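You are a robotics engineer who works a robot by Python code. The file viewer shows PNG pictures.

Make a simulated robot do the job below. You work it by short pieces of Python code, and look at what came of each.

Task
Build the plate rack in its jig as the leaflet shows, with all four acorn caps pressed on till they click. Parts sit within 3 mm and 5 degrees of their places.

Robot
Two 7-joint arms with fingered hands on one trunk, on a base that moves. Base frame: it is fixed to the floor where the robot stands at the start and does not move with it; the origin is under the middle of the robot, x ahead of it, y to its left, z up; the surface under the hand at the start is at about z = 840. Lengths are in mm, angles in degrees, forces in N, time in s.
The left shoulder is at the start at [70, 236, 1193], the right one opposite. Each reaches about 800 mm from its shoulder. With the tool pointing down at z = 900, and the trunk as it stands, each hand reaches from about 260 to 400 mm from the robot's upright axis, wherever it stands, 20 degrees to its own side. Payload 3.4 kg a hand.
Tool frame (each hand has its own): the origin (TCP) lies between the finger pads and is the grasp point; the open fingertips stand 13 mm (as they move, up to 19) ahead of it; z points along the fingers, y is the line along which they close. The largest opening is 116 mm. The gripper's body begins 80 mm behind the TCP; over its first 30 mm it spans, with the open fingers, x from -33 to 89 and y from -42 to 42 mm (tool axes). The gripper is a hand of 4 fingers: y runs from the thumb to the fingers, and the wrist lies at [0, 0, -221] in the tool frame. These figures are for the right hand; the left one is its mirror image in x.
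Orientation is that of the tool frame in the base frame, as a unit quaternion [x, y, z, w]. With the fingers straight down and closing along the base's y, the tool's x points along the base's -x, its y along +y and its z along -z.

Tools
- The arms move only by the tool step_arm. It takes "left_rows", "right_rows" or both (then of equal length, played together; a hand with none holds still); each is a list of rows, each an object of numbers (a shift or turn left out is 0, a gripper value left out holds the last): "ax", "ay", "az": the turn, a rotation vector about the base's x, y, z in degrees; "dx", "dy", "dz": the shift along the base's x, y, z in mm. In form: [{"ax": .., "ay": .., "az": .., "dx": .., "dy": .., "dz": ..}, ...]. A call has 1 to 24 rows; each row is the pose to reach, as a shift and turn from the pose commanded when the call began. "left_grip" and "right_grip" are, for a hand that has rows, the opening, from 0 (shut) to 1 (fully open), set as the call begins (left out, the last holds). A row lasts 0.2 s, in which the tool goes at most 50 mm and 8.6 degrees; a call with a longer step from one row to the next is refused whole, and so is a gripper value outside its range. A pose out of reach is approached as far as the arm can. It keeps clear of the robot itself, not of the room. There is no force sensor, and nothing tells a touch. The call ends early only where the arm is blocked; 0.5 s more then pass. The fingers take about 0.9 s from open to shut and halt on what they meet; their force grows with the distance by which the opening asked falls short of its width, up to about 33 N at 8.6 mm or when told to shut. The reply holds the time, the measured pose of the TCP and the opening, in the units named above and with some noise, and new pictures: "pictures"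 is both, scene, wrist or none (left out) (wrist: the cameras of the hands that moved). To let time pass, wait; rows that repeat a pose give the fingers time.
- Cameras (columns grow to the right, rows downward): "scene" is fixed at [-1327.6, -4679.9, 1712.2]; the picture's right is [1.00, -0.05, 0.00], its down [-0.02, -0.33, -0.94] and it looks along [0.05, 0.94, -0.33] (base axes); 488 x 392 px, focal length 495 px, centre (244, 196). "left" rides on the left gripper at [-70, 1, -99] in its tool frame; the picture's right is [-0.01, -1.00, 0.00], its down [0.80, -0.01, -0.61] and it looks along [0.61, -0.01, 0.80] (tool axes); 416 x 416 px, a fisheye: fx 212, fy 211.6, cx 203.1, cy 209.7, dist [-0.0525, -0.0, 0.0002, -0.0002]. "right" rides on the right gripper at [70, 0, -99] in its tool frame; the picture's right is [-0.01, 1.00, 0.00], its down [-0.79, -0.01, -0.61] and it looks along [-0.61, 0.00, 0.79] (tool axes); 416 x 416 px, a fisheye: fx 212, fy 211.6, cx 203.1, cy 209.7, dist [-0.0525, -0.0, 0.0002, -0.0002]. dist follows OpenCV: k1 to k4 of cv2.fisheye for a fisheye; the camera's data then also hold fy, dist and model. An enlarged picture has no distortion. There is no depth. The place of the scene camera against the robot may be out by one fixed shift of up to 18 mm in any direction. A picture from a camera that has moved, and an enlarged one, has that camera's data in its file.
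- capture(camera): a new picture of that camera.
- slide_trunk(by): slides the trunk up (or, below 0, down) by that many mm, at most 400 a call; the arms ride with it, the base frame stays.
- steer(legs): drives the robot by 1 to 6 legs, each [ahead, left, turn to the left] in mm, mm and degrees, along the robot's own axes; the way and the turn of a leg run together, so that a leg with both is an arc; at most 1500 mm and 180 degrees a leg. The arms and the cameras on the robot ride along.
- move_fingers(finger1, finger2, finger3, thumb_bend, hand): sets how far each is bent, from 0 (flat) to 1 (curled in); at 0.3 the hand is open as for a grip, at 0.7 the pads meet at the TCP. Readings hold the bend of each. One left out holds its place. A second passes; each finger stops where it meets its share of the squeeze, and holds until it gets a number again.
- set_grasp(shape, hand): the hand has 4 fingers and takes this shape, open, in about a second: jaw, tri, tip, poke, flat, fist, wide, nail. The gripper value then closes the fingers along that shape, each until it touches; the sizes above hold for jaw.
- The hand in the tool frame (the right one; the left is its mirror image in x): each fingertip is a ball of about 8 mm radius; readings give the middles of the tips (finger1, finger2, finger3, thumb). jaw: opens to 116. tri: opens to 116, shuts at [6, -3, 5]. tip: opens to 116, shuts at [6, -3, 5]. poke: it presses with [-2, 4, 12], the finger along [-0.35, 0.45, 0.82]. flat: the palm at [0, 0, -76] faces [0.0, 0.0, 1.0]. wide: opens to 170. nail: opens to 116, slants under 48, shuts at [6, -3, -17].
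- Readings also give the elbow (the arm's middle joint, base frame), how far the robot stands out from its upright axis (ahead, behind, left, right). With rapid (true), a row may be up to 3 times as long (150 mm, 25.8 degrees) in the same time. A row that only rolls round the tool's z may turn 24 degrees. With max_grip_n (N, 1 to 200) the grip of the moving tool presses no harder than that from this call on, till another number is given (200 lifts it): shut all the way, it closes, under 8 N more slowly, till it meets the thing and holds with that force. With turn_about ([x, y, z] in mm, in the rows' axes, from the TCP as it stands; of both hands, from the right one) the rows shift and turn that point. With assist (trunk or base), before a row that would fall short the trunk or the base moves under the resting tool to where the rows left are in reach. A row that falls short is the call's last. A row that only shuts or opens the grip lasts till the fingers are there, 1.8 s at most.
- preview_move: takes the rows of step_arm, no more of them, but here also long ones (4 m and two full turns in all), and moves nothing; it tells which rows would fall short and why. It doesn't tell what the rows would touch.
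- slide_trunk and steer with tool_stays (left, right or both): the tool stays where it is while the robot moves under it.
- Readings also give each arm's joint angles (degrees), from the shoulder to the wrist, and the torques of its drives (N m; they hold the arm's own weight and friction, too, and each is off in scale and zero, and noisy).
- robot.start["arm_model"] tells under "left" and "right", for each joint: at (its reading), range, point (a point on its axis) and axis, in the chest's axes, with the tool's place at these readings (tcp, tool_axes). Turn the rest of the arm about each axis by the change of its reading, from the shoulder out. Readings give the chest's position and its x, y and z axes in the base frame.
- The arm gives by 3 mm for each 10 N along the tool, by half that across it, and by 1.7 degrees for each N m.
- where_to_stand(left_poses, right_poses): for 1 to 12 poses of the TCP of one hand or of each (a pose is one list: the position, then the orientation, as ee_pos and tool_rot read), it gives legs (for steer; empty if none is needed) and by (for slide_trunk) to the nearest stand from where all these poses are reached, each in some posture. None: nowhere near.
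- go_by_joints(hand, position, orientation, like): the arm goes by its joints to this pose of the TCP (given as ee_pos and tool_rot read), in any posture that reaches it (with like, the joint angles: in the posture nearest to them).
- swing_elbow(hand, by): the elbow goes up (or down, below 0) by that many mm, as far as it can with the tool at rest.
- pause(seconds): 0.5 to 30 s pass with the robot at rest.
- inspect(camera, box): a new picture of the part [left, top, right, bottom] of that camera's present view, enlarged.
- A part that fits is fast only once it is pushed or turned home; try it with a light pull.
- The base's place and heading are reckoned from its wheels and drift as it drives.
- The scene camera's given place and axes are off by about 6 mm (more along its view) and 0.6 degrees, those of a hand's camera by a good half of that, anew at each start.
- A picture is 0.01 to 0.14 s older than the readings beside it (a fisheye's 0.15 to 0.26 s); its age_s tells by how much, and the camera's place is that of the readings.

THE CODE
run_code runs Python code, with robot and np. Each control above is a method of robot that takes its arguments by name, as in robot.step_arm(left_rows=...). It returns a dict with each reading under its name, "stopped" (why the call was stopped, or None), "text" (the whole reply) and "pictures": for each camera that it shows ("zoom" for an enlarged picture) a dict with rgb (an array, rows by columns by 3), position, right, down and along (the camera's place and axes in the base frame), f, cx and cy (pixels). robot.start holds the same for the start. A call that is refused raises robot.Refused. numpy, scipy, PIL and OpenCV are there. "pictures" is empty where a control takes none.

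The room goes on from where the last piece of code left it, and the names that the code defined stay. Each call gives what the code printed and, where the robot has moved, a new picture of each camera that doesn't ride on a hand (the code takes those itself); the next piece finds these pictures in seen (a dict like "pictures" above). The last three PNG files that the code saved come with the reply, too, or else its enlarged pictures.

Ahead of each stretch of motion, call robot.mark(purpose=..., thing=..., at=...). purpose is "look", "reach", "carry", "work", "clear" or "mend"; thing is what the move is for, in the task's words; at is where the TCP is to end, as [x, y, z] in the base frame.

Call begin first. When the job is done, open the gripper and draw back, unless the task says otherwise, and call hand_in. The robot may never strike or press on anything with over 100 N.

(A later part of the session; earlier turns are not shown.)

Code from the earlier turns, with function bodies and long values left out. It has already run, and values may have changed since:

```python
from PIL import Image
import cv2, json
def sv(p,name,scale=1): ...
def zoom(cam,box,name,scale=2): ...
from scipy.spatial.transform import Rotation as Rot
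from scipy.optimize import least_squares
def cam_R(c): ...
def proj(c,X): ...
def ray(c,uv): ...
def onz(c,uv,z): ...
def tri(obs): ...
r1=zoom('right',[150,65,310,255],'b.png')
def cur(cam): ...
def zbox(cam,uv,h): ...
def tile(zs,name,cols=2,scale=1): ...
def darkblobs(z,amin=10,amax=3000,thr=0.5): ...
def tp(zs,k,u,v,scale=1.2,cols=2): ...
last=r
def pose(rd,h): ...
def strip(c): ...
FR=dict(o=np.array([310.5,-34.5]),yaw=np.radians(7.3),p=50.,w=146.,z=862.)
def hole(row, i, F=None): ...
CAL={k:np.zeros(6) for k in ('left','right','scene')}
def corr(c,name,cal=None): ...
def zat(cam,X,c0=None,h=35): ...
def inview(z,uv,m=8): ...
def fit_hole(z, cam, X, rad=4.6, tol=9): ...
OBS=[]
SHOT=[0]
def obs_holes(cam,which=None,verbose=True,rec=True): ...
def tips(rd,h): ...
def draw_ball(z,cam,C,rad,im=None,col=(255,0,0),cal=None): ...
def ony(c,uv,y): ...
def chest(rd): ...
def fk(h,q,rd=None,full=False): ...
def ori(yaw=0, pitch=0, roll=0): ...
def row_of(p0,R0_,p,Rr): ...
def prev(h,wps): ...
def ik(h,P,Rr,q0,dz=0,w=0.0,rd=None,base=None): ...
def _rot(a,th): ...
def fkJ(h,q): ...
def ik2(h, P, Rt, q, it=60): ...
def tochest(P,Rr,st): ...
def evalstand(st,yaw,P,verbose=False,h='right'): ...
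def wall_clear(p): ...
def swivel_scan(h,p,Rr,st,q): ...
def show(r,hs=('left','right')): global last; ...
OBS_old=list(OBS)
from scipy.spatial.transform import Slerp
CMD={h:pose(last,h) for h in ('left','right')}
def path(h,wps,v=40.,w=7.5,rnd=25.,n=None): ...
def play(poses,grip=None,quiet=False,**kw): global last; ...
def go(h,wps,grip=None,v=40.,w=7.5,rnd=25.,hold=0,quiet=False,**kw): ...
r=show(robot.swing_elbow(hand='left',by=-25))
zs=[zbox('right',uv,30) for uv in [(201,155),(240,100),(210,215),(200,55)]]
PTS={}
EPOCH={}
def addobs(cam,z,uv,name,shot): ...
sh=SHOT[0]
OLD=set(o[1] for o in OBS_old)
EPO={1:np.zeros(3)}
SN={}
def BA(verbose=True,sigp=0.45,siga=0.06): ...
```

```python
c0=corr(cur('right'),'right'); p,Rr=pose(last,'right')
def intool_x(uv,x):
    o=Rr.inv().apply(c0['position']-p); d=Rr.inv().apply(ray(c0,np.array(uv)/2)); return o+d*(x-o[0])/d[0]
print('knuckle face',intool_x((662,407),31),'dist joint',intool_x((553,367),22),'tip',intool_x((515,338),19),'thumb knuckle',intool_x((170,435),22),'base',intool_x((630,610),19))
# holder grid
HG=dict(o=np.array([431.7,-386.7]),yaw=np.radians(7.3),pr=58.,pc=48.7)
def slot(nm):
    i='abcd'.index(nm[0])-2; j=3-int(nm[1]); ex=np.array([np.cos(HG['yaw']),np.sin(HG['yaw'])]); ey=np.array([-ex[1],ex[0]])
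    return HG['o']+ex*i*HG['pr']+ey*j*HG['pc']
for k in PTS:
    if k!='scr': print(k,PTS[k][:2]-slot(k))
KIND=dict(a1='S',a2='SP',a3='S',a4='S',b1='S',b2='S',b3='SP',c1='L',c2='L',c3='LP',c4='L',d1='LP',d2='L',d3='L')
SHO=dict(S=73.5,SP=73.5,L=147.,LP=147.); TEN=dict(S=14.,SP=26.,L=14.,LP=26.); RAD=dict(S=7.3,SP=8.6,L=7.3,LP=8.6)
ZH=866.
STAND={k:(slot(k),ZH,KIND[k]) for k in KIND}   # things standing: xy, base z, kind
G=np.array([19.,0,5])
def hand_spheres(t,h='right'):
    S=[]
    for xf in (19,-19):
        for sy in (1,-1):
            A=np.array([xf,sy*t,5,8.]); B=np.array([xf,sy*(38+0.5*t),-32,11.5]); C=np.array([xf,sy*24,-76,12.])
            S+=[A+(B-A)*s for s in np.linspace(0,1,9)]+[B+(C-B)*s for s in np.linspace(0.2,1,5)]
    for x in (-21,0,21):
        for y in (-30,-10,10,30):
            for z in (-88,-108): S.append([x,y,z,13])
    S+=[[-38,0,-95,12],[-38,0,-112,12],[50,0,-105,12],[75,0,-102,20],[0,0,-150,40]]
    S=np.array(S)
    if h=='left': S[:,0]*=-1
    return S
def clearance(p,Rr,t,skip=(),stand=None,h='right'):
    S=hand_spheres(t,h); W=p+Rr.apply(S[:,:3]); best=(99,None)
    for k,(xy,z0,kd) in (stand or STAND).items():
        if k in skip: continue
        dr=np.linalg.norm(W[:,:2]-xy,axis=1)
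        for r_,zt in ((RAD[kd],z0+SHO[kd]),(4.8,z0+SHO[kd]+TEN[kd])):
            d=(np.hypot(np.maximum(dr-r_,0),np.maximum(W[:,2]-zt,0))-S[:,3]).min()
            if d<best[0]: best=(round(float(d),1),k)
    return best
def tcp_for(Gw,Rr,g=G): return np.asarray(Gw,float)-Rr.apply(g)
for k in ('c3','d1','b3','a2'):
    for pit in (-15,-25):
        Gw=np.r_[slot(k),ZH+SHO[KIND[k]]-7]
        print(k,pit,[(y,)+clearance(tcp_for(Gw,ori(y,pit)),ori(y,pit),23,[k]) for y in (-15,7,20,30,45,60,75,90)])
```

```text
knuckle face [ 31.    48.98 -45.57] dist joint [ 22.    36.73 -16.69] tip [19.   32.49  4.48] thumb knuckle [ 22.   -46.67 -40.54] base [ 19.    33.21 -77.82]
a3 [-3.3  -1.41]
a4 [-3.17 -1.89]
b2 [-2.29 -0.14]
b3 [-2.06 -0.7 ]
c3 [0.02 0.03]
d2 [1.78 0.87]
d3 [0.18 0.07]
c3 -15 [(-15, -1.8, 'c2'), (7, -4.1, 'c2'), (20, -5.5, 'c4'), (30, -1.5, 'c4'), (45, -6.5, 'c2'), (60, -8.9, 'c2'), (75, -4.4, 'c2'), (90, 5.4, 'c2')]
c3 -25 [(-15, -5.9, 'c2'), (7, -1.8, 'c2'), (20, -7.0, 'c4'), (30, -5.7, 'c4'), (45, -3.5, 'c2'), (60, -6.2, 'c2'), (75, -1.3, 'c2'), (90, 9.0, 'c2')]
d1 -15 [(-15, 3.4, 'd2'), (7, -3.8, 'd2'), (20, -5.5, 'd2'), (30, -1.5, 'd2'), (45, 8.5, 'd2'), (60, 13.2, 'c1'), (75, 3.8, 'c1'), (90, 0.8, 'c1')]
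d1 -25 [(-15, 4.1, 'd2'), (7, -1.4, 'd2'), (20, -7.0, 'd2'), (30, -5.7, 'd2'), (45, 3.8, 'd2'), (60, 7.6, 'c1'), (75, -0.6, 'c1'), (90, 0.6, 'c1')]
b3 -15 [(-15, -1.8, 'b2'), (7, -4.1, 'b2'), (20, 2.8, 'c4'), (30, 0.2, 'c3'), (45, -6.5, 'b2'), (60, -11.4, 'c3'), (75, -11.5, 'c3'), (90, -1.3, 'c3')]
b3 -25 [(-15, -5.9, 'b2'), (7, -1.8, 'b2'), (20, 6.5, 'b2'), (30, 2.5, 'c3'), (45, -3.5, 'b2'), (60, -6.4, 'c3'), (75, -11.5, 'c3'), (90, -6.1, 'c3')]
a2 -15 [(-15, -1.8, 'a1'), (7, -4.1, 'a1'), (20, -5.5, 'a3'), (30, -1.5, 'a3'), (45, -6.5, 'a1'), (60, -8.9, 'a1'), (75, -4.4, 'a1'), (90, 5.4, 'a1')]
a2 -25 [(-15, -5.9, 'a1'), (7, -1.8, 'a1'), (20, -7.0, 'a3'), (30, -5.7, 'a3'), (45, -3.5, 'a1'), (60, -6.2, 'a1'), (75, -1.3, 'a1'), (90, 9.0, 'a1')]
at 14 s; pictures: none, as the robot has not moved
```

```python
def hand_spheres(t,h='right',t2=None):
    S=[]
    for xf,tt in ((19,t),(-19,t if t2 is None else t2)):
        for sy in (1,-1):
            A=np.array([xf,sy*tt,5,8.]); B=np.array([xf,sy*(38+0.35*tt),-41,11.]); C=np.array([xf,sy*30,-77,12.])
            S+=[A+(B-A)*s for s in np.linspace(0,1,11)]+[B+(C-B)*s for s in np.linspace(0.2,1,5)]+[B+[0,0,0,3]]
    for x in (-21,0,21):
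        for y in (-30,-10,10,30):
            for z in (-88,-108): S.append([x,y,z,13])
    S+=[[-38,0,-95,12],[-38,0,-112,12],[50,0,-105,12],[75,0,-102,20],[0,0,-150,40]]
    S=np.array(S)
    if h=='left': S[:,0]*=-1
    return S
HG.update(o=np.array([431.0,-386.9]),pr=59.,pc=49.)
STAND={k:(slot(k),ZH,KIND[k]) for k in KIND}
def best_yaws(xy,zg,pit,t,skip,stand=None,ys=range(-25,121,5)):
    Gw=np.r_[xy,zg]; return [(y,min(clearance(tcp_for(Gw,ori(y,pit)),ori(y,pit),tt,skip,stand)[0] for tt in (t,15,8))) for y in ys]
for k in ('c3','d1','b3','a2'):
    for pit in (-10,-20,-30,-40):
        print(k,pit,' '.join('%d:%.0f'%a for a in best_yaws(slot(k),ZH+SHO[KIND[k]]-7,pit,21.5,[k])))
```

```text
c3 -10 -25:-0 -20:1 -15:2 -10:2 -5:1 0:0 5:1 10:1 15:0 20:1 25:2 30:2 35:1 40:-0 45:-4 50:-6 55:-9 60:-9 65:-8 70:-8 75:-7 80:-6 85:-5 90:-4 95:-2 100:-2 105:-4 110:-5 115:-6 120:-7
c3 -20 -25:1 -20:2 -15:-0 -10:-1 -5:-1 0:-0 5:2 10:1 15:-0 20:-1 25:-1 30:-0 35:2 40:1 45:-2 50:-4 55:-6 60:-6 65:-6 70:-5 75:-3 80:-2 85:-0 90:0 95:1 100:1 105:0 110:-0 115:-2 120:-3
c3 -30 -25:-1 -20:-2 -15:-3 -10:-3 -5:-2 0:1 5:3 10:3 15:0 20:-2 25:-3 30:-3 35:-2 40:-1 45:1 50:-0 55:-2 60:-3 65:-3 70:-2 75:-0 80:1 85:2 90:3 95:4 100:4 105:3 110:2 115:1 120:-0
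c3 -40 -25:-6 -20:-6 -15:-6 -10:-3 -5:-1 0:2 5:6 10:6 15:2 20:-1 25:-4 30:-6 35:-6 40:-6 45:-4 50:-2 55:0 60:1 65:1 70:2 75:4 80:5 85:6 90:7 95:8 100:8 105:7 110:6 115:3 120:1
d1 -10 -25:-0 -20:4 -15:7 -10:9 -5:6 0:4 5:2 10:1 15:0 20:1 25:2 30:4 35:6 40:9 45:12 50:15 55:18 60:18 65:16 70:13 75:11 80:10 85:9 90:9 95:9 100:10 105:12 110:14 115:14 120:11
d1 -20 -25:1 -20:4 -15:7 -10:10 -5:9 0:6 5:4 10:1 15:-0 20:-1 25:-1 30:-0 35:2 40:4 45:7 50:10 55:12 60:13 65:11 70:9 75:8 80:7 85:7 90:8 95:10 100:12 105:14 110:17 115:15 120:12
d1 -30 -25:3 -20:6 -15:8 -10:10 -5:10 0:8 5:6 10:3 15:0 20:-2 25:-3 30:-3 35:-2 40:-1 45:1 50:4 55:7 60:6 65:5 70:4 75:4 80:5 85:6 90:8 95:11 100:14 105:15 110:14 115:14 120:14
d1 -40 -25:6 -20:8 -15:9 -10:9 -5:9 0:9 5:7 10:6 15:2 20:-1 25:-4 30:-6 35:-6 40:-6 45:-4 50:-2 55:0 60:-5 65:-7 70:-7 75:-2 80:4 85:6 90:9 95:7 100:7 105:9 110:9 115:11 120:12
b3 -10 -25:-2 -20:-1 -15:1 -10:1 -5:1 0:0 5:1 10:2 15:4 20:2 25:1 30:0 35:-1 40:-2 45:-5 50:-9 55:-12 60:-14 65:-14 70:-14 75:-11 80:-6 85:-5 90:-4 95:-6 100:-8 105:-10 110:-10 115:-8 120:-7
b3 -20 -25:1 -20:1 -15:-0 -10:-1 -5:-1 0:-0 5:2 10:4 15:6 20:5 25:4 30:2 35:1 40:0 45:-2 50:-4 55:-6 60:-7 65:-10 70:-13 75:-13 80:-12 85:-8 90:-5 95:-0 100:-4 105:-8 110:-10 115:-12 120:-11
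b3 -30 -25:-1 -20:-2 -15:-3 -10:-3 -5:-2 0:1 5:3 10:6 15:8 20:8 25:7 30:5 35:4 40:3 45:1 50:-0 55:-2 60:-3 65:-3 70:-4 75:-7 80:-9 85:-10 90:-9 95:-7 100:-4 105:-3 110:-7 115:-11 120:-14
b3 -40 -25:-6 -20:-6 -15:-6 -10:-3 -5:-1 0:2 5:6 10:7 15:6 20:4 25:4 30:5 35:7 40:6 45:4 50:3 55:1 60:0 65:-0 70:-0 75:1 80:-2 85:-5 90:-7 95:-9 100:-9 105:-8 110:-5 115:-8 120:-12
a2 -10 -25:-0 -20:1 -15:2 -10:2 -5:1 0:0 5:1 10:1 15:0 20:1 25:2 30:2 35:1 40:-0 45:-4 50:-6 55:-9 60:-9 65:-8 70:-8 75:-7 80:-6 85:-5 90:-4 95:-2 100:-2 105:-4 110:-5 115:-6 120:-7
a2 -20 -25:1 -20:2 -15:-0 -10:-1 -5:-1 0:-0 5:2 10:1 15:-0 20:-1 25:-1 30:-0 35:2 40:1 45:-2 50:-4 55:-6 60:-6 65:-6 70:-5 75:-3 80:-2 85:-0 90:0 95:1 100:1 105:0 110:-0 115:-2 120:-3
a2 -30 -25:-1 -20:-2 -15:-3 -10:-3 -5:-2 0:1 5:3 10:3 15:0 20:-2 25:-3 30:-3 35:-2 40:-1 45:1 50:-0 55:-2 60:-3 65:-3 70:-2 75:-0 80:1 85:2 90:3 95:4 100:4 105:3 110:2 115:1 120:-0
a2 -40 -25:-6 -20:-6 -15:-6 -10:-3 -5:-1 0:2 5:6 10:6 15:2 20:-1 25:-4 30:-6 35:-6 40:-6 45:-4 50:-2 55:0 60:1 65:1 70:2 75:4 80:5 85:5 90:4 95:4 100:6 105:7 110:6 115:3 120:1
at 14 s; pictures: none, as the robot has not moved
```

```python
def best_yaws(xy,zg,pit,t,skip,stand=None,ys=range(-25,121,5)):
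    Gw=np.r_[xy,zg]; return [(y,min(clearance(tcp_for(Gw,ori(y,pit)),ori(y,pit),tt,skip,stand)[0] for tt in (t,13,8))) for y in ys]
ys=range(-20,121,10)
for k in ('c3','d1','b3','a2'):
    for pit in (-15,-25,-35):
        print(k,pit,' '.join('%d:%.0f'%a for a in best_yaws(slot(k),ZH+SHO[KIND[k]]+8,pit,19,[k],ys=ys)))
RACK={(r_,i):(hole(r_,i)[:2],FR['z'],('L' if r_ else 'S')+('P' if i in (0,6) else '')) for r_ in (0,1) for i in range(7)}
for k in ((1,1),(1,5),(0,1),(0,5)):
    for pit in (-15,-25,-35):
        print(k,pit,' '.join('%d:%.0f'%a for a in best_yaws(hole(*k)[:2],FR['z']+SHO[RACK[k][2]]+7,pit,18,[k],RACK,ys=ys)))
```

```text
c3 -15 -20:5 -10:7 0:9 10:10 20:8 30:6 40:6 50:4 60:-1 70:-3 80:-1 90:0 100:2 110:-0 120:-3
c3 -25 -20:10 -10:8 0:9 10:10 20:8 30:9 40:10 50:8 60:4 70:3 80:5 90:6 100:7 110:5 120:4
c3 -35 -20:7 -10:7 0:8 10:10 20:7 30:7 40:8 50:11 60:10 70:10 80:11 90:12 100:13 110:12 120:10
d1 -15 -20:13 -10:14 0:12 10:10 20:10 30:11 40:14 50:18 60:22 70:20 80:18 90:18 100:19 110:22 120:21
d1 -25 -20:16 -10:16 0:12 10:10 20:8 30:9 40:11 50:15 60:19 70:17 80:16 90:17 100:20 110:23 120:24
d1 -35 -20:18 -10:17 0:13 10:10 20:7 30:7 40:8 50:11 60:15 70:14 80:14 90:16 100:20 110:24 120:21
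b3 -15 -20:1 -10:3 0:5 10:6 20:4 30:2 40:-0 50:-4 60:-11 70:-14 80:-9 90:-0 100:-6 110:-10 120:-8
b3 -25 -20:3 -10:5 0:8 10:8 20:6 30:4 40:3 50:2 60:-2 70:-8 80:-11 90:-7 100:-1 110:-8 120:-12
b3 -35 -20:6 -10:7 0:8 10:12 20:10 30:7 40:6 50:6 60:5 70:1 80:-5 90:-8 100:-6 110:-4 120:-12
a2 -15 -20:5 -10:7 0:9 10:10 20:8 30:6 40:6 50:4 60:-1 70:-3 80:-1 90:0 100:2 110:-0 120:-3
a2 -25 -20:10 -10:8 0:9 10:10 20:8 30:9 40:10 50:8 60:4 70:3 80:5 90:6 100:7 110:5 120:4
a2 -35 -20:7 -10:7 0:8 10:10 20:7 30:7 40:8 50:11 60:10 70:10 80:11 90:12 100:13 110:12 120:10
(1, 1) -15 -20:6 -10:9 0:6 10:3 20:2 30:3 40:7 50:4 60:-1 70:-4 80:-3 90:-1 100:0 110:-2 120:-4
(1, 1) -25 -20:7 -10:7 0:8 10:4 20:0 30:-0 40:2 50:7 60:3 70:2 80:3 90:4 100:5 110:4 120:2
(1, 1) -35 -20:6 -10:6 0:8 10:6 20:0 30:-3 40:-2 50:2 60:6 70:8 80:10 90:11 100:12 110:10 120:9
(1, 5) -15 -20:5 -10:2 0:2 10:4 20:8 30:9 40:3 50:-3 60:-6 70:-6 80:-4 90:-2 100:-0 110:-2 120:-5
(1, 5) -25 -20:1 -10:-0 0:2 10:6 20:8 30:8 40:5 50:0 60:-3 70:-4 80:-2 90:0 100:2 110:-0 120:-3
(1, 5) -35 -20:-3 -10:-2 0:3 10:8 20:6 30:6 40:6 50:4 60:1 70:-0 80:2 90:4 100:5 110:3 120:1
(0, 1) -15 -20:6 -10:9 0:6 10:3 20:2 30:3 40:7 50:4 60:-1 70:-4 80:-3 90:-1 100:0 110:-2 120:-4
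(0, 1) -25 -20:7 -10:7 0:8 10:4 20:0 30:-0 40:2 50:7 60:3 70:2 80:3 90:4 100:5 110:4 120:2
(0, 1) -35 -20:6 -10:6 0:8 10:6 20:0 30:-3 40:-2 50:2 60:6 70:8 80:10 90:11 100:12 110:10 120:9
(0, 5) -15 -20:5 -10:2 0:2 10:4 20:8 30:9 40:3 50:-3 60:-6 70:-6 80:-4 90:-2 100:-0 110:-2 120:-5
(0, 5) -25 -20:1 -10:-0 0:2 10:6 20:8 30:8 40:5 50:0 60:-3 70:-4 80:-2 90:0 100:2 110:-0 120:-3
(0, 5) -35 -20:-3 -10:-2 0:3 10:8 20:6 30:6 40:6 50:4 60:1 70:-0 80:2 90:4 100:5 110:3 120:1
at 14 s; pictures: none, as the robot has not moved
```

```python
BIAS={'right':np.array([-1.3,1.8,2.1]),'left':np.array([-1.7,0.6,0.4])}
def rebase(h):
    # take the measured pose as the commanded one (rows are relative anyway)
    CMD[h]=(pose(last,h)[0],CMD[h][1])
rebase('right')
Rg=ori(8,-25)
robot.mark(purpose='reach',thing='long dark post',at=tcp_for([431.7,-386.7,1020],Rg).round().tolist())
r=go('right',[(tcp_for([431.7,-386.7,1056],Rg),Rg)],grip=0.2,v=25,w=6)
print(r['right_fingertips'])
c0=cur('right'); sv(c0,'a.png',2)
zs=[zat('right',PTS[k],c0,30) for k in ('c3','b3','b2','d3')]
def dot(z,cam,X,im=None,col=(255,0,0),rad=2):
    im=z['rgb'].copy() if im is None else im
    for u in np.atleast_2d(proj(corr(z,cam),X)):
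        if np.all(np.abs(u)<5000): cv2.circle(im,(int(round(u[0])),int(round(u[1]))),rad,col,-1)
    return im
tile([dot(z,'right',np.array(list(PTS.values()))) for z in zs],'b.png',scale=1.2)
```

```text
t 16.4 stopped None
right [ 445.7 -385.7 1066.9] ypr [  8.15 -24.92   0.31] w 23.1 q [20.0, 72.0, -29.0, 100.0, -113.0, 61.0, 102.0] elbow [58.1, -469.6, 1302.0]
  meas-cmd [-0.96 -1.1  -1.66] [0.27 0.12 0.28]
[[19.4, 19.7, 4.9], [-18.3, 19.6, 4.9], [-18.3, -19.0, 3.8], [19.1, -18.7, 4.8]]
at 16 s; pictures: scene, a.png, b.png
```

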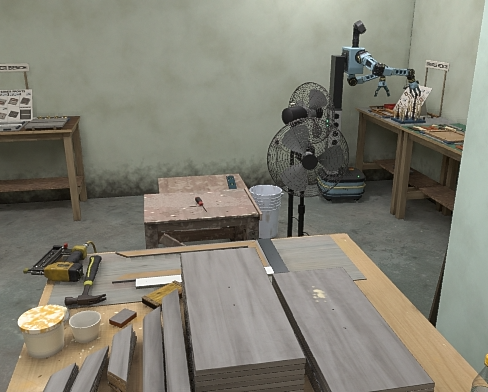

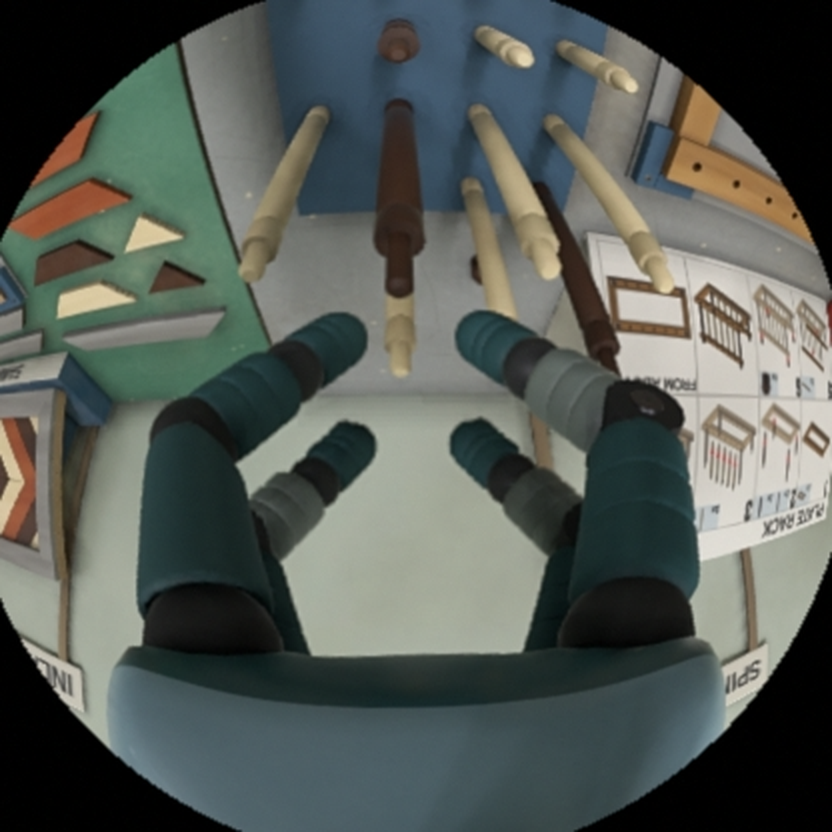

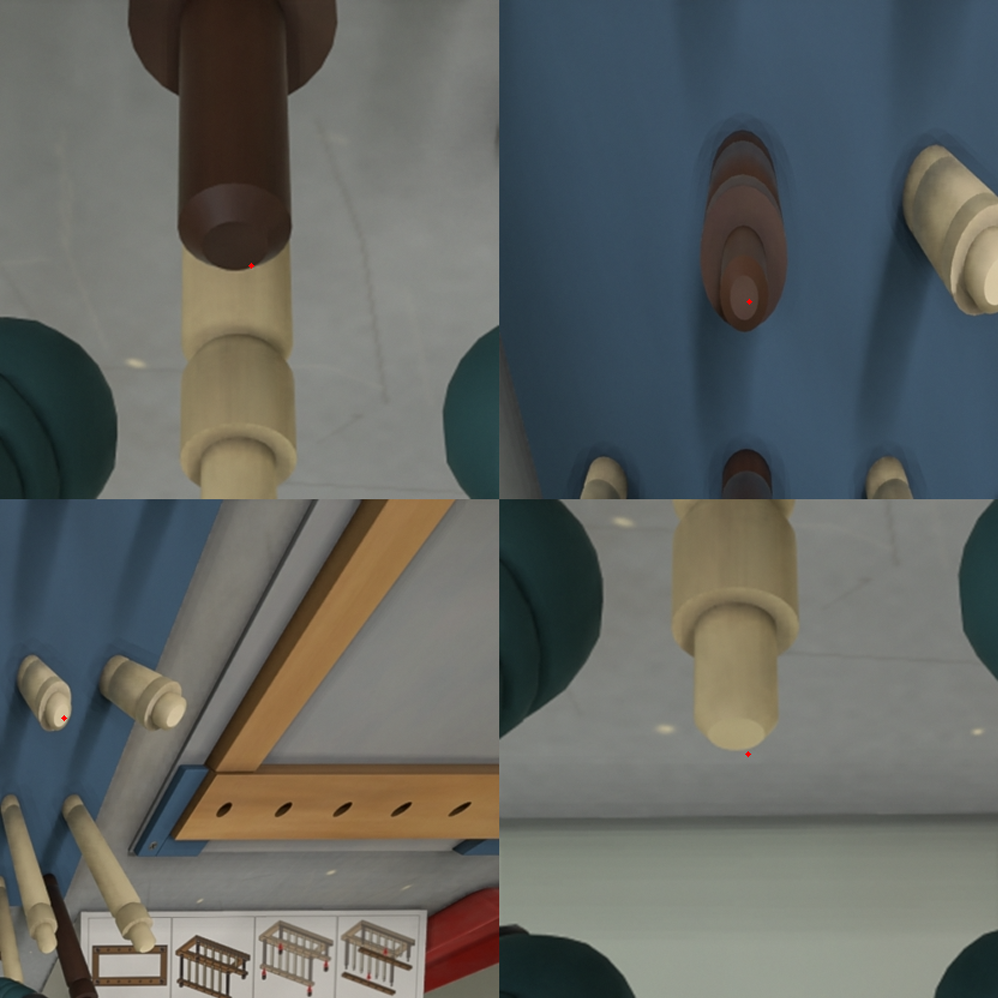

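```python
def addpicks(cam,zs,picks,scale=1.2,shot=None):
    if shot is None: SHOT[0]+=1; shot=SHOT[0]
    for nm,(k,u,v) in picks:
        c,uv=tp(zs,k,u+.5,v+.5,scale); addobs(cam,c,np.array(uv)-.5,('P',nm),shot)
b=obs_holes('right',verbose=False); print(len(b))
addpicks('right',zs,[('c3',(0,235,245)),('b3',(1,744,297)),('b2',(2,61,718)),('d3',(3,736,734))],shot=SHOT[0])
res=BA(); print(PTS)
p,Rr=pose(last,'right'); print('grasp pt now',p+Rr.apply([19.2,0.5,4.9]))
ims=[]
T=tips(last,'right'); z=zat('right',(T[0]+T[3])/2,None,45); im=z['rgb'].copy()
for k in range(4): draw_ball(z,'right',T[k],8,im)
Image.fromarray(cv2.resize(im,None,fx=2,fy=2)).save('a.png')
```

```text
3
left rot [ 0.25 -0.04 -0.35] shift [ 1.58 -0.29  2.51] sd [0.06 0.12 0.12] [1.03 1.44 1.26]
right rot [0.1  0.15 0.53] shift [-0.27  0.61  0.27] sd [0.14 0.13 0.15] [1.79 1.45 1.27]
frame [316.58 -35.7 ] yaw 7.52 p 47.98 w 139.94 z 871.25 sd [0.68 0.67 0.   0.17 0.51 1.92] epochs {1: array([ 1.01, -0.64, -0.  ])}
n 99 rms mm 0.22 max 0.80 ('H', 1, 2) shot rms 0.38
{'a3': array([ 314.19, -404.26,  952.81]), 'a4': array([ 320.52, -453.35,  950.85]), 'b2': array([ 366.99, -346.99,  951.89]), 'b3': array([ 373.46, -396.03,  961.55]), 'c3': array([ 433.56, -388.07, 1036.41]), 'd2': array([ 487.64, -330.82, 1024.23]), 'd3': array([ 492.6 , -380.43, 1025.69]), 'scr': array([ 316.66, -495.75,  848.33])}
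grasp pt now [ 430.43 -387.36 1054.37]
at 16 s; pictures: a.png
```

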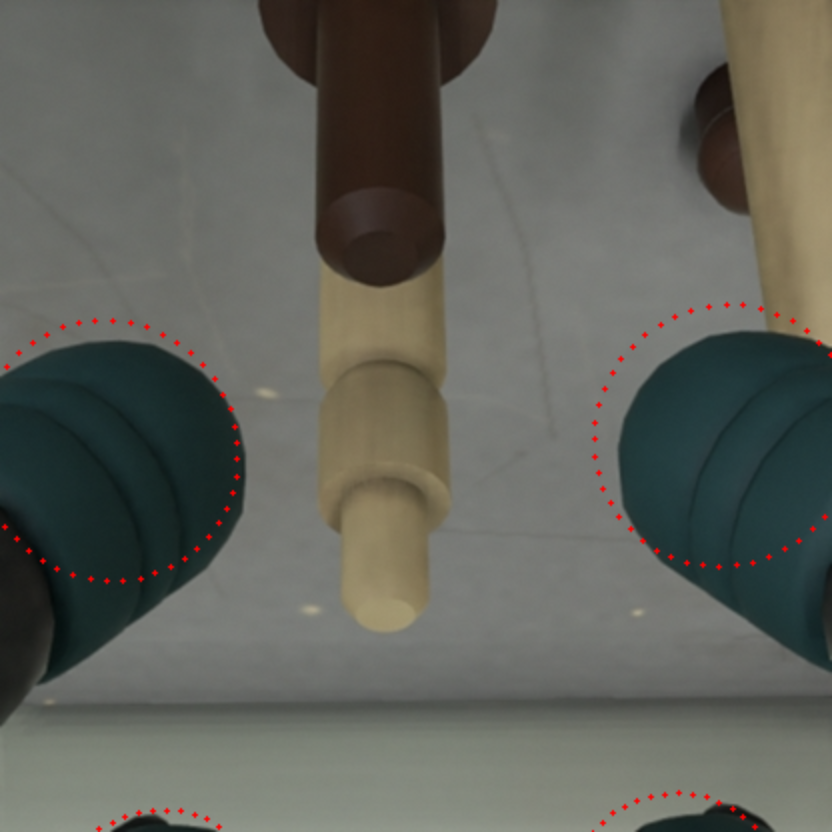

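```python
TOBS=[]  # (cam, point in nominal camera frame, observed dir in camera frame, sigma mm)
def addtip(cam,z,uv,X,s=0.6):
    Rm=cam_R(z); TOBS.append((cam,Rm@(X-z['position']),Rm@ray(z,np.array(uv,float)),s))
addtip('right',z,(120/2,468/2),T[3]); addtip('right',z,(745/2,458/2),T[0])
import inspect as _i
_BA_src='''
def BA(verbose=True,sigp=0.5,siga=0.07):
    names=sorted(set(o[4] for o in OBS if o[4][0]=='P')); shots=sorted(set(o[1] for o in OBS)); eps=sorted(EPO)
    for nm in names:
        if nm[1] not in PTS: PTS[nm[1]]=tri([(corr(o[2],o[0]),o[3]) for o in OBS if o[4]==nm])[0]
    ni={n:i for i,n in enumerate(names)}; si={s:i for i,s in enumerate(shots)}; ei={e:i for i,e in enumerate(eps)}
    Rm=np.array([cam_R(o[2]) for o in OBS]); C=np.array([o[2]['position'] for o in OBS]); dc=np.einsum('nij,nj->ni',Rm,np.array([ray(o[2],o[3]) for o in OBS]))
    ci=np.array([0 if o[0]=='left' else 1 for o in OBS]); sidx=np.array([si[o[1]] for o in OBS]); eidx=np.array([ei[EPOCH[o[1]]] if o[1] in EPOCH else -1 for o in OBS])
    isH=np.array([o[4][0]=='H' for o in OBS]); hr=np.array([o[4][1] if o[4][0]=='H' else 0 for o in OBS]); hi_=np.array([o[4][2] if o[4][0]=='H' else 0 for o in OBS]); pi=np.array([ni.get(o[4],0) for o in OBS])
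    sg=np.array([np.hypot(0.5/o[2]['f'],0.0004) for o in OBS])
    x0=np.r_[CAL['left'],CAL['right'],FR['o'],FR['yaw'],FR['p'],FR['w'],FR['z'],np.ravel([EPO[e] for e in eps]),np.ravel([SN.get(s,np.zeros(6)) for s in shots]),np.ravel([PTS[n[1]] for n in names])]
    a=18+3*len(eps); b=a+6*len(shots)
    def f(x,raw=False):
        cal=x[:12].reshape(2,6)[ci]; E=np.vstack([x[18:a].reshape(-1,3),np.zeros(3)])[eidx]; S=x[a:b].reshape(-1,6); Pn=x[b:].reshape(-1,3)
        ex=np.array([np.cos(x[14]),np.sin(x[14]),0]); ey=np.array([-ex[1],ex[0],0])
        X=np.array([x[12],x[13],x[17]])+np.outer((hr-.5)*x[16],ex)+np.outer((hi_-3)*x[15],ey)
        if len(names): X=np.where(isH[:,None],X,Pn[pi])
        X=X+np.stack([E[:,0]-E[:,2]*X[:,1],E[:,1]+E[:,2]*X[:,0],0*E[:,0]],1)
        pc=np.einsum('nij,nj->ni',Rm,X-C-S[sidx,3:])-cal[:,3:]
        pc=Rot.from_rotvec(cal[:,:3]+S[sidx,:3]).inv().apply(pc); D=np.linalg.norm(pc,axis=1)
        e=pc/D[:,None]-dc
        if raw: return np.linalg.norm(e,axis=1)*D
        pr=[(x[:12].reshape(2,6)/([np.radians(.33)]*3+[3.,3.,3.])).ravel(),(x[18:a].reshape(-1,3)/[2,2,.004]).ravel(),(S/([np.radians(siga)]*3+[sigp]*3)).ravel(),[(x[15]-48)/0.1,(x[16]-140)/0.4]]
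        for cam,P_,d_,s_ in TOBS:
            c=x[:6] if cam=='left' else x[6:12]; q=Rot.from_rotvec(c[:3]).inv().apply(P_-c[3:]); pr.append((q-np.linalg.norm(q)*d_)/s_)
        return np.r_[(e/sg[:,None]).ravel(),np.concatenate(pr)]
    s=least_squares(f,x0,x_scale='jac',loss='soft_l1',f_scale=2.5); x=s.x
    CAL['left'],CAL['right']=x[:6].copy(),x[6:12].copy(); FR.update(o=x[12:14].copy(),yaw=x[14],p=x[15],w=x[16],z=x[17])
    for e in eps: EPO[e]=x[18+3*ei[e]:21+3*ei[e]].copy()
    for s_ in shots: SN[s_]=x[a+6*si[s_]:a+6+6*si[s_]].copy()
    for n in names: PTS[n[1]]=x[b+3*ni[n]:b+3+3*ni[n]].copy()
    sd=np.sqrt(np.diag(np.linalg.pinv(s.jac.T@s.jac))); res=f(x,True)
    if verbose:
        for k,h in enumerate(('left','right')): print(h,'rot',np.degrees(CAL[h][:3]),'shift',CAL[h][3:],'sd',np.degrees(sd[6*k:6*k+3]),sd[6*k+3:6*k+6])
        print('frame',FR['o'],'yaw %.2f p %.2f w %.2f z %.2f'%(np.degrees(FR['yaw']),FR['p'],FR['w'],FR['z']),'sd',sd[12:18],'epochs',EPO)
        print('n',len(OBS),'rms mm %.2f max %.2f'%(np.sqrt((res**2).mean()),res.max()),OBS[int(res.argmax())][4],'shot rms',np.sqrt((x[a:b].reshape(-1,6)[:,3:]**2).mean()).round(2))
    return res
'''
exec(_BA_src)
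res=BA(); print(PTS); print('last shot noise',SN[SHOT[0]][3:],np.degrees(SN[SHOT[0]][:3]))
zc=corr(z,'right'); D=np.linalg.norm(PTS['c3']-[0,0,3]-zc['position']); 
print('tenon dia',np.linalg.norm(ray(zc,(316/2,237/2))-ray(zc,(445/2,237/2)))*D)
print('c3 from this view',onz(corr(zs[0],'right'),np.array([235,245])/1.2,PTS['c3'][2]))
```

```text
left rot [ 0.25 -0.09 -0.3 ] shift [ 2.23 -1.04  3.17] sd [0.06 0.11 0.11] [0.8  1.18 1.06]
right rot [0.08 0.13 0.61] shift [-1.2  -0.6   0.71] sd [0.14 0.12 0.12] [0.48 0.55 1.17]
frame [316.75 -36.12] yaw 7.45 p 48.02 w 140.08 z 869.97 sd [0.58 0.47 0.   0.06 0.19 1.39] epochs {1: array([ 0.83, -0.59, -0.  ])}
n 99 rms mm 0.21 max 0.69 ('H', 1, 2) shot rms 0.38
{'a3': array([ 313.94, -405.07,  951.36]), 'a4': array([ 320.21, -454.23,  949.45]), 'b2': array([ 366.91, -347.77,  950.41]), 'b3': array([ 373.31, -396.92,  960.18]), 'c3': array([ 433.53, -389.06, 1035.01]), 'd2': array([ 488.  , -331.64, 1022.65]), 'd3': array([ 492.8 , -381.45, 1024.22]), 'scr': array([ 316.35, -496.58,  846.92])}
last shot noise [-0.26  0.62  0.79] [-0.02  0.06  0.04]
tenon dia 8.980465505072608
c3 from this view [ 432.98 -389.98 1035.01]
at 16 s; pictures: none, as the robot has not moved
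```

```python
G=np.array([19.2,0.5,4.9])
def gp(h='right',rd=None):
    p,Rr=pose(rd or last,h); g=G*([1,1,1] if h=='right' else [-1,1,1]); return p+Rr.apply(g)
def shift(h,ds,**kw):
    p,Rr=CMD[h]; return go(h,[(p+np.array(d,float),Rr) for d in ds],**kw)
d=np.array([433.5,-389.1,1017.])-(gp()+[-0.2,0.4,0.5])
r=shift('right',[[d[0],d[1],-12],d],v=14,rnd=6)
print(gp())
z=zat('right',gp(),None,45); im=z['rgb'].copy(); T=tips(last,'right')
for k in (0,3): draw_ball(z,'right',T[k],8,im)
dot(z,'right',np.array([PTS['c3'],PTS['c3']-[0,0,26],gp()]),im,(0,255,0),1)
Image.fromarray(cv2.resize(im,None,fx=2,fy=2)).save('a.png')
zoom('scene',[398,80,428,104],'b.png')
```

```text
t 17.9 stopped None
right [ 449.2 -387.1 1029.9] ypr [  8.09 -25.01   0.09] w 23.1 q [19.0, 68.0, -31.0, 96.0, -116.0, 57.0, 100.0] elbow [57.4, -460.4, 1283.0]
  meas-cmd [-0.73 -0.36 -0.79] [ 0.08 -0.    0.12]
[ 433.95 -388.75 1017.34]
at 18 s; pictures: scene, a.png, b.png
```

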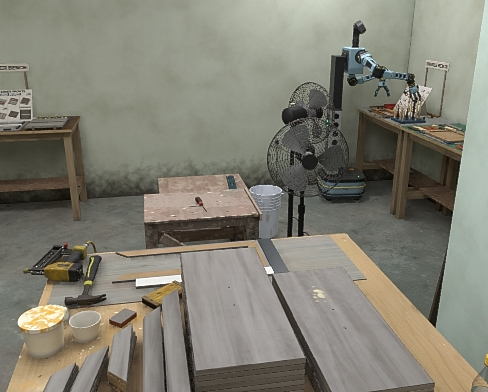

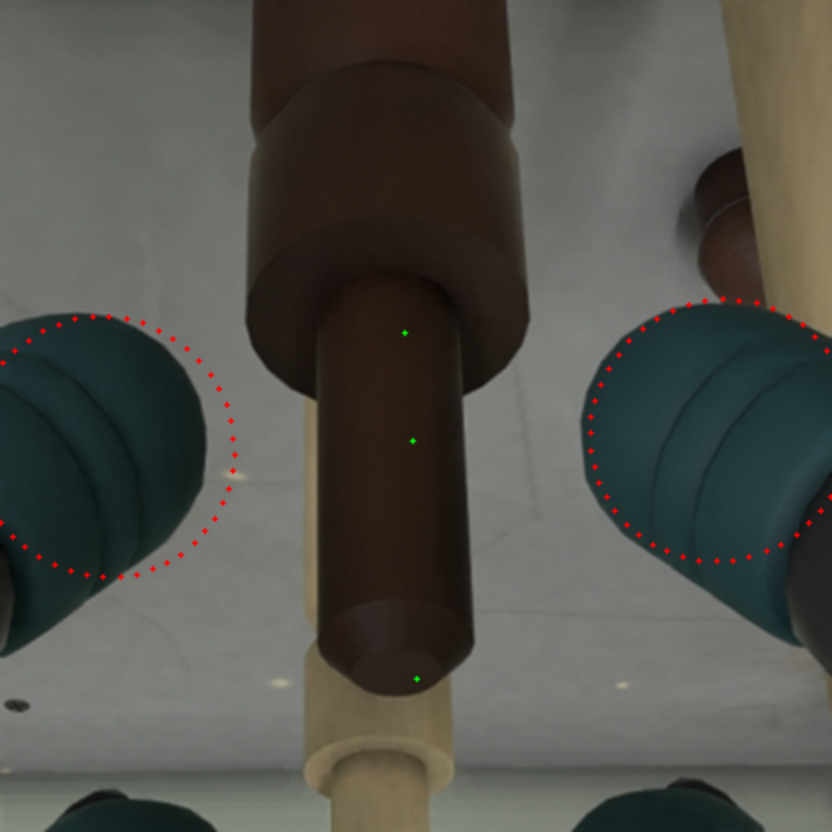

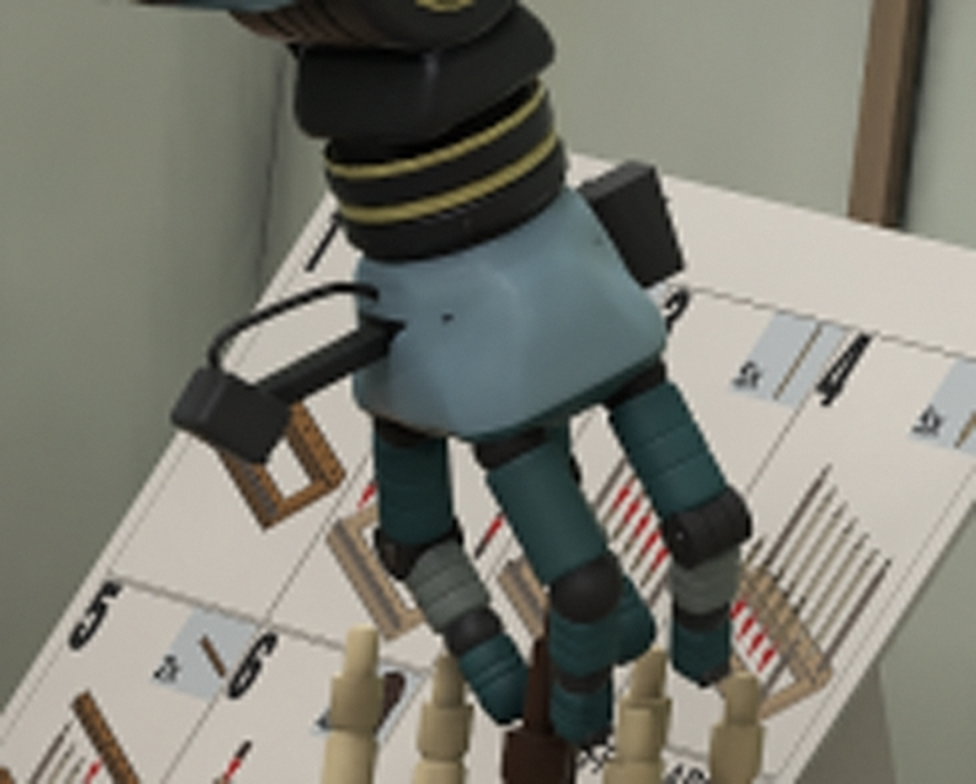

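```python
def grip(h,g,n=1,quiet=False,**kw): return play({h:[CMD[h]]*n},{h:g},quiet,**kw)
zpre=z
r=grip('right',0.0); print(r['right_fingertips'],r['right_bend'])
z1=zat('right',gp(),None,45)
robot.mark(purpose='carry',thing='long dark post',at=(CMD['right'][0]+[0,0,30]).round().tolist())
r=shift('right',[[0,0,30]],v=12); print(r['right_fingertips'],r['right_bend'])
z2=zat('right',gp(),None,45); c0=cur('right')
z3=zat('right',gp()-[0,0,150],c0,35)
tile([z1,z2,z3,c0],'a.png',scale=1.2)
sz=zoom('scene',[398,92,428,122],'b.png')
```

```text
t 19.3 stopped None
right [ 450.3 -387.4 1028.5] ypr [  8.21 -25.01   0.06] w 4.3 q [19.0, 68.0, -31.0, 96.0, -116.0, 57.0, 100.0] elbow [58.6, -459.2, 1279.0]
  meas-cmd [ 0.37 -0.66 -2.19] [ 0.05 -0.    0.23]
[[19.6, 10.2, 4.5], [-19.3, 4.8, 3.4], [-19.0, -6.1, 2.8], [18.9, -8.2, 2.9]] [0.69, 0.72, 0.71, 0.68]
t 20.8 stopped None
right [ 448.9 -388.1 1059. ] ypr [  8.21 -25.01   0.06] w 4.8 q [20.0, 71.0, -29.0, 99.0, -113.0, 60.0, 101.0] elbow [58.4, -465.3, 1297.2]
  meas-cmd [-1.03 -1.36 -1.69] [ 0.05 -0.    0.23]
[[18.5, 9.8, 3.2], [-19.2, 4.1, 3.1], [-19.0, -6.1, 2.8], [18.9, -7.9, 2.1]] [0.69, 0.72, 0.71, 0.68]
at 21 s; pictures: scene, a.png, b.png
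```

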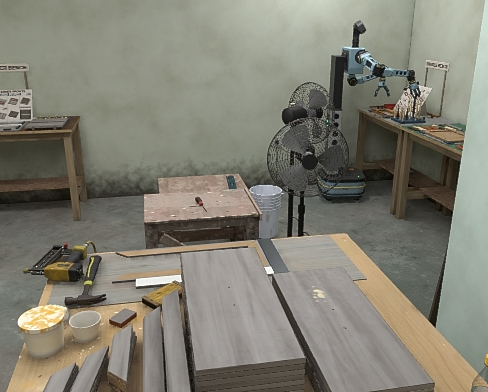

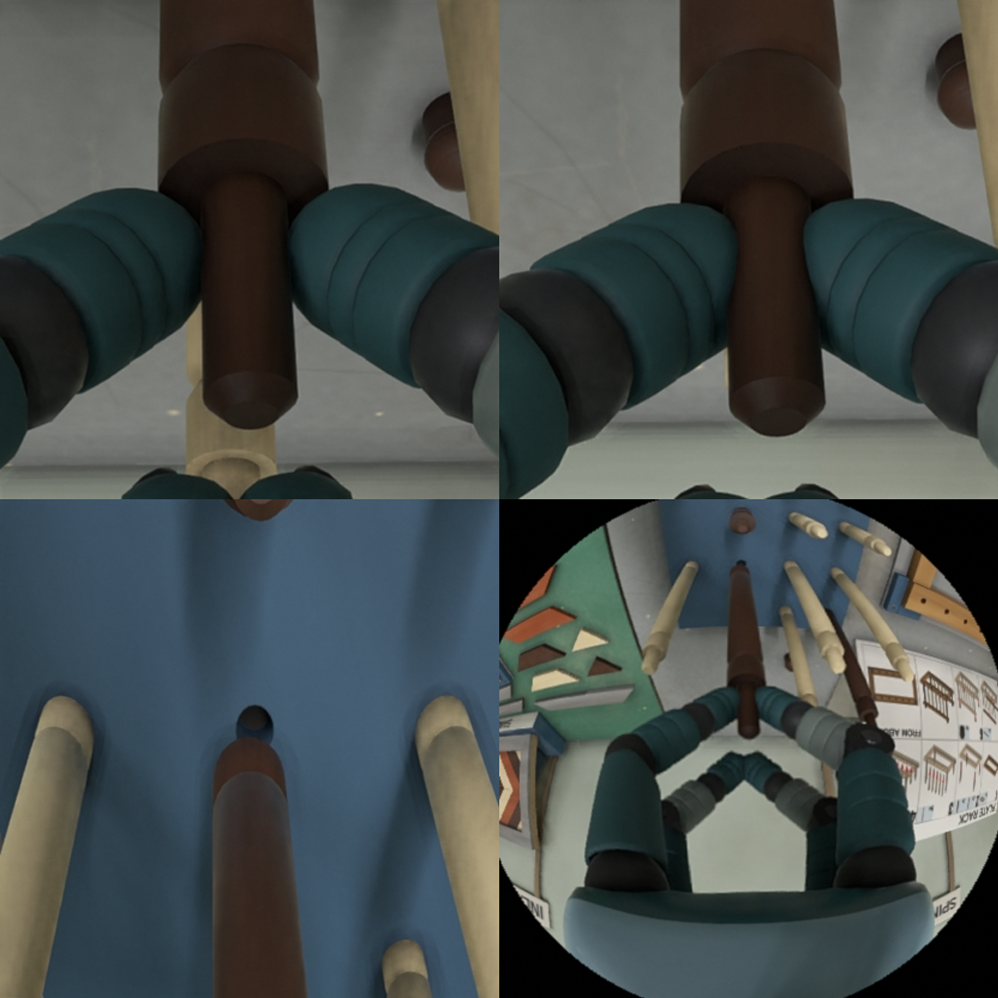

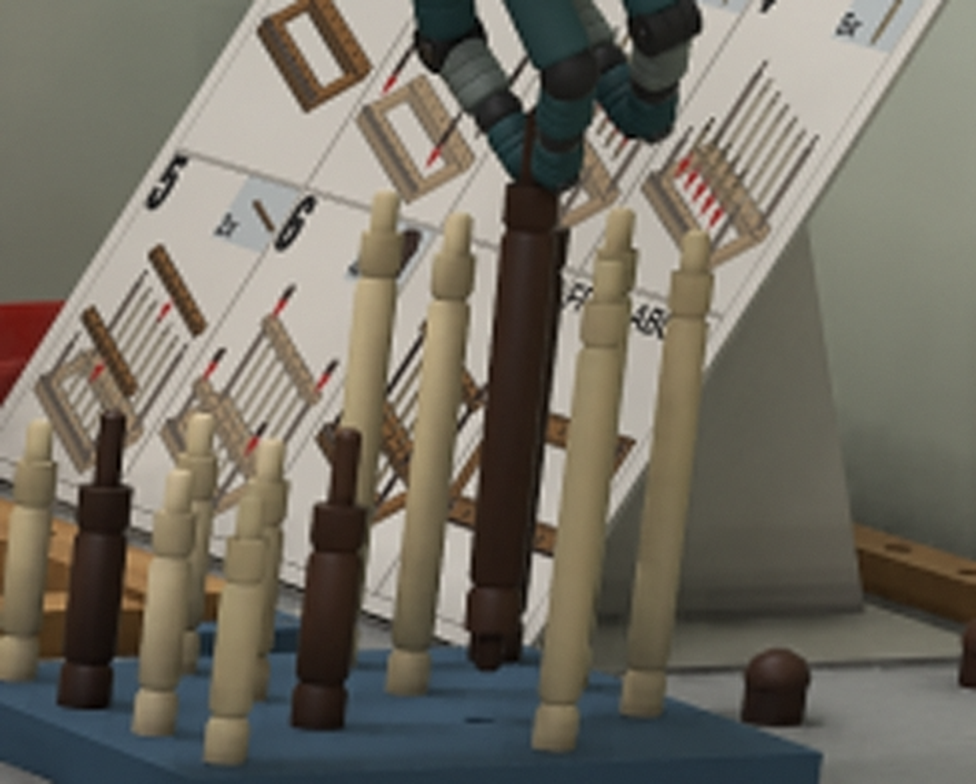

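```python
LOG=[]   # (measured pose, camera pose) pairs for the mount
def mount(h):
    c=cur(h); p,Rr=pose(last,h); return Rr.inv().apply(np.array(c['position'])-p),(Rr.inv()*Rot.from_matrix(cam_R(c).T))
m=mount('right'); print(m[0],m[1].as_matrix().T)
p,Rr=CMD['right']; g0=gp()
tgt=hole(1,0); d=np.r_[tgt[:2]-[433.5,-389.1],0]
print(tgt,d)
wps=[(p+[0,0,165],Rr),(p+d*0.62+[0,0,165],Rr),(p+d+[0,0,70],Rr),(p+d+[0,0,0],Rr)]
print(prev('right',[(w[0]-p+pose(last,'right')[0],w[1]) for w in wps]))
robot.mark(purpose='carry',thing='long dark post',at=wps[-1][0].round().tolist())
r=go('right',wps,v=32,rnd=30); print(r['right_fingertips'],gp())
c0=cur('right')
zs=[zat('right',gp(),c0,45),zat('right',tgt+[0,0,10],c0,30),zat('left',tgt+[0,0,15],None,20),c0]
tile(zs,'a.png',scale=1.2)
sz=zoom('scene',[392,92,422,122],'b.png')
```

```text
[ 69.34   1.52 -98.23] [[-0.01  1.   -0.  ]
 [-0.79 -0.01 -0.61]
 [-0.61 -0.01  0.79]]
[ 404.88 -169.89  869.97] [-28.62 219.21   0.  ]
every row is in reach
right fingertips at the last pose, as now bent (base frame): [[404.0, -160.0, 1049.0], [439.0, -161.0, 1065.0], [440.0, -171.0, 1064.0], [406.0, -178.0, 1049.0]]
t 25.0 stopped None
right [ 419.1 -168.8 1058.7] ypr [  8.21 -25.01   0.06] w 0.0 q [32.0, 49.0, -48.0, 118.0, -141.0, 81.0, 134.0] elbow [119.1, -406.5, 1228.4]
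  meas-cmd [-2.2  -1.27 -1.99] [ 0.05 -0.    0.23]
[[18.7, 4.4, 3.6], [-18.5, 3.4, 6.6], [-18.7, -4.8, 5.2], [18.4, -4.5, 3.2]] [ 403.86 -170.49 1046.14]
at 25 s; pictures: scene, a.png, b.png
```

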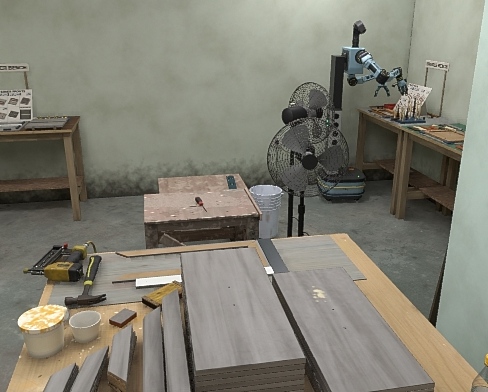

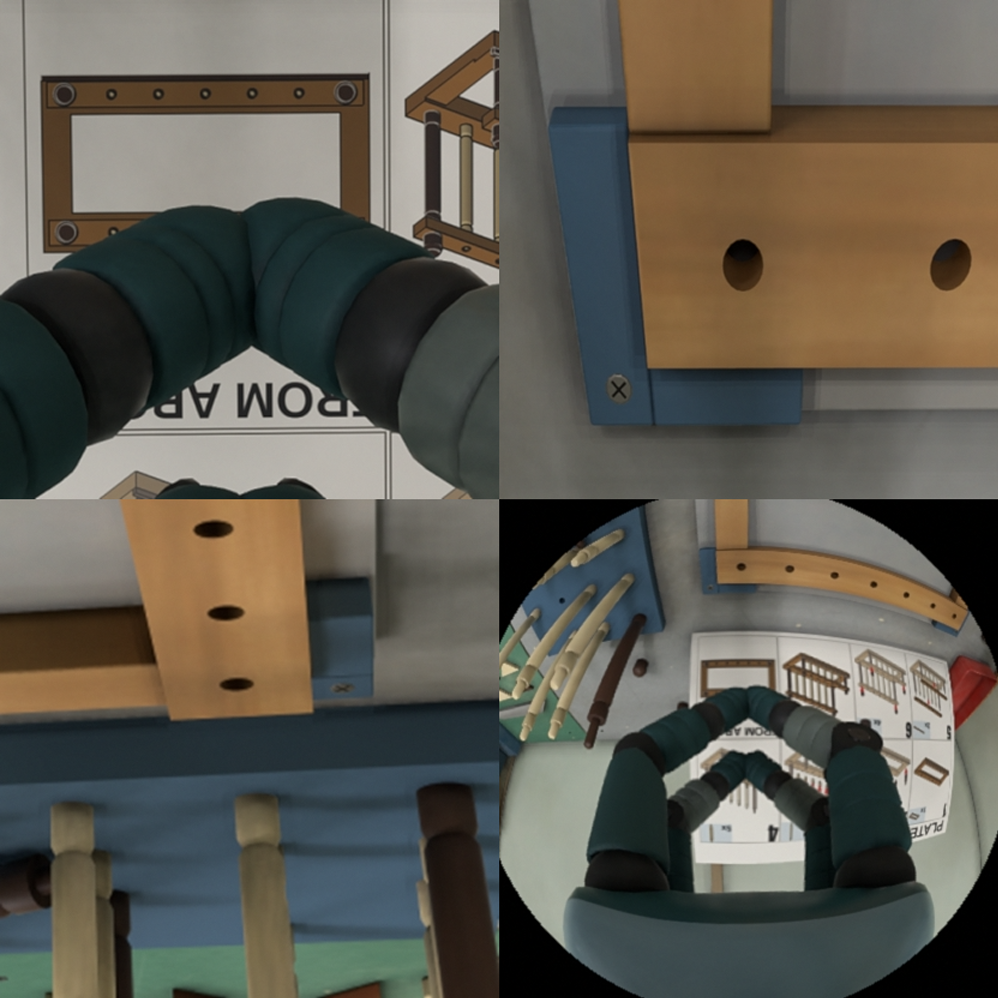

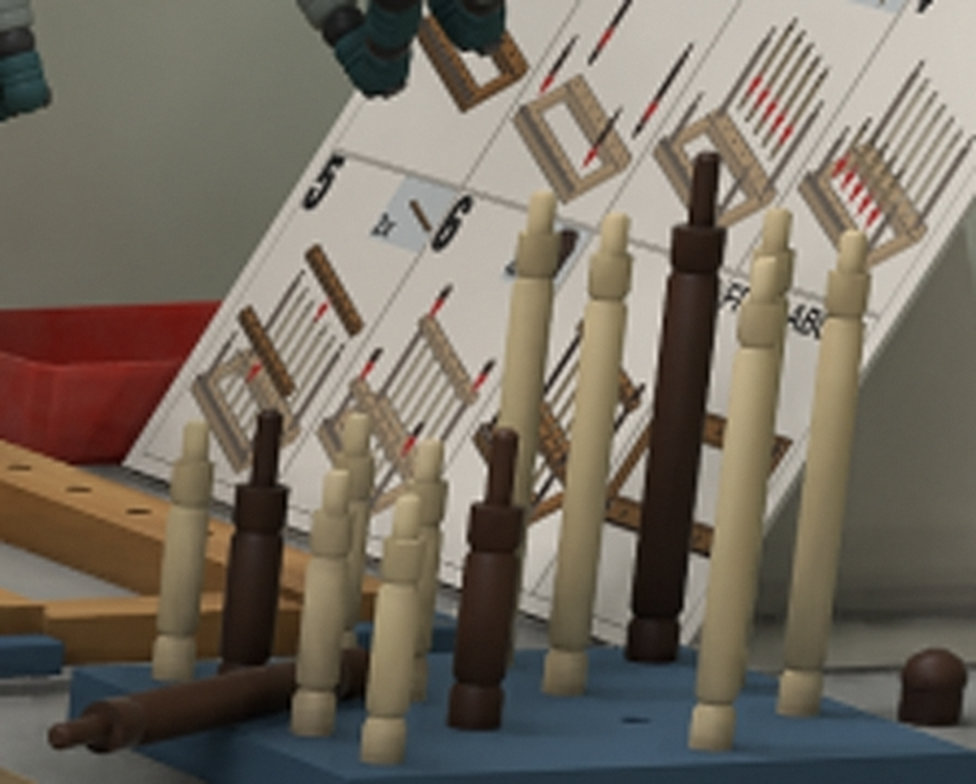

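```python
def tocam(z,name):   # resample a zoom to a common virtual view fixed to the camera
    f=1500; U,V=np.meshgrid(np.arange(500),np.arange(760)); d=np.stack([(U-250)/f,(V-380)/f-0.19,np.ones_like(U,float)],-1)
    u=(z['cx']+z['f']*d[...,0]).astype(np.float32); v=(z['cy']+z['f']*d[...,1]).astype(np.float32)
    im=cv2.remap(z['rgb'],u,v,cv2.INTER_CUBIC); im=(255*(im/255.)**0.6).astype(np.uint8)
    for y in range(0,760,50): cv2.line(im,(0,y),(12,y),(255,255,0),1)
    return im
tile([tocam(zz,'') for zz in (zpre,z1,z2)],'a.png',cols=3)
print([(zz['f'],zz['age_s']) for zz in (zpre,z1,z2)])
sz=zoom('scene',[388,104,414,128],'b.png')
zl=zbox('left',(200,295),32); sv(zl,'c.png',2)
b=obs_holes('right'); 
```

```text
[(898.7, 0.179), (898.7, 0.166), (897.4, 0.187)]
right 1 0 f 679.0 [ 403.35 -171.17  869.97] d [-1.52 -1.28] dia 9.1
right 1 1 f 610.0 [ 397.31 -124.08  869.97] d [-1.34 -1.81] dia 9.0
right 1 2 f 528.1 [391.36 -76.85 869.97] d [-1.06 -2.2 ] dia 9.0
right 1 3 f 458.1 [385.33 -29.66 869.97] d [-0.87 -2.62] dia 9.0
right 1 4 f 265.6 [379.28  17.44 869.97] d [-0.7  -3.14] dia 8.8
right 1 5 f 260.6 [373.19  64.8  869.97] d [-0.56 -3.39] dia 8.7
right 1 6 f 256.6 [367.12 112.06 869.97] d [-0.4  -3.75] dia 8.7
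at 25 s; pictures: a.png, b.png, c.png
```

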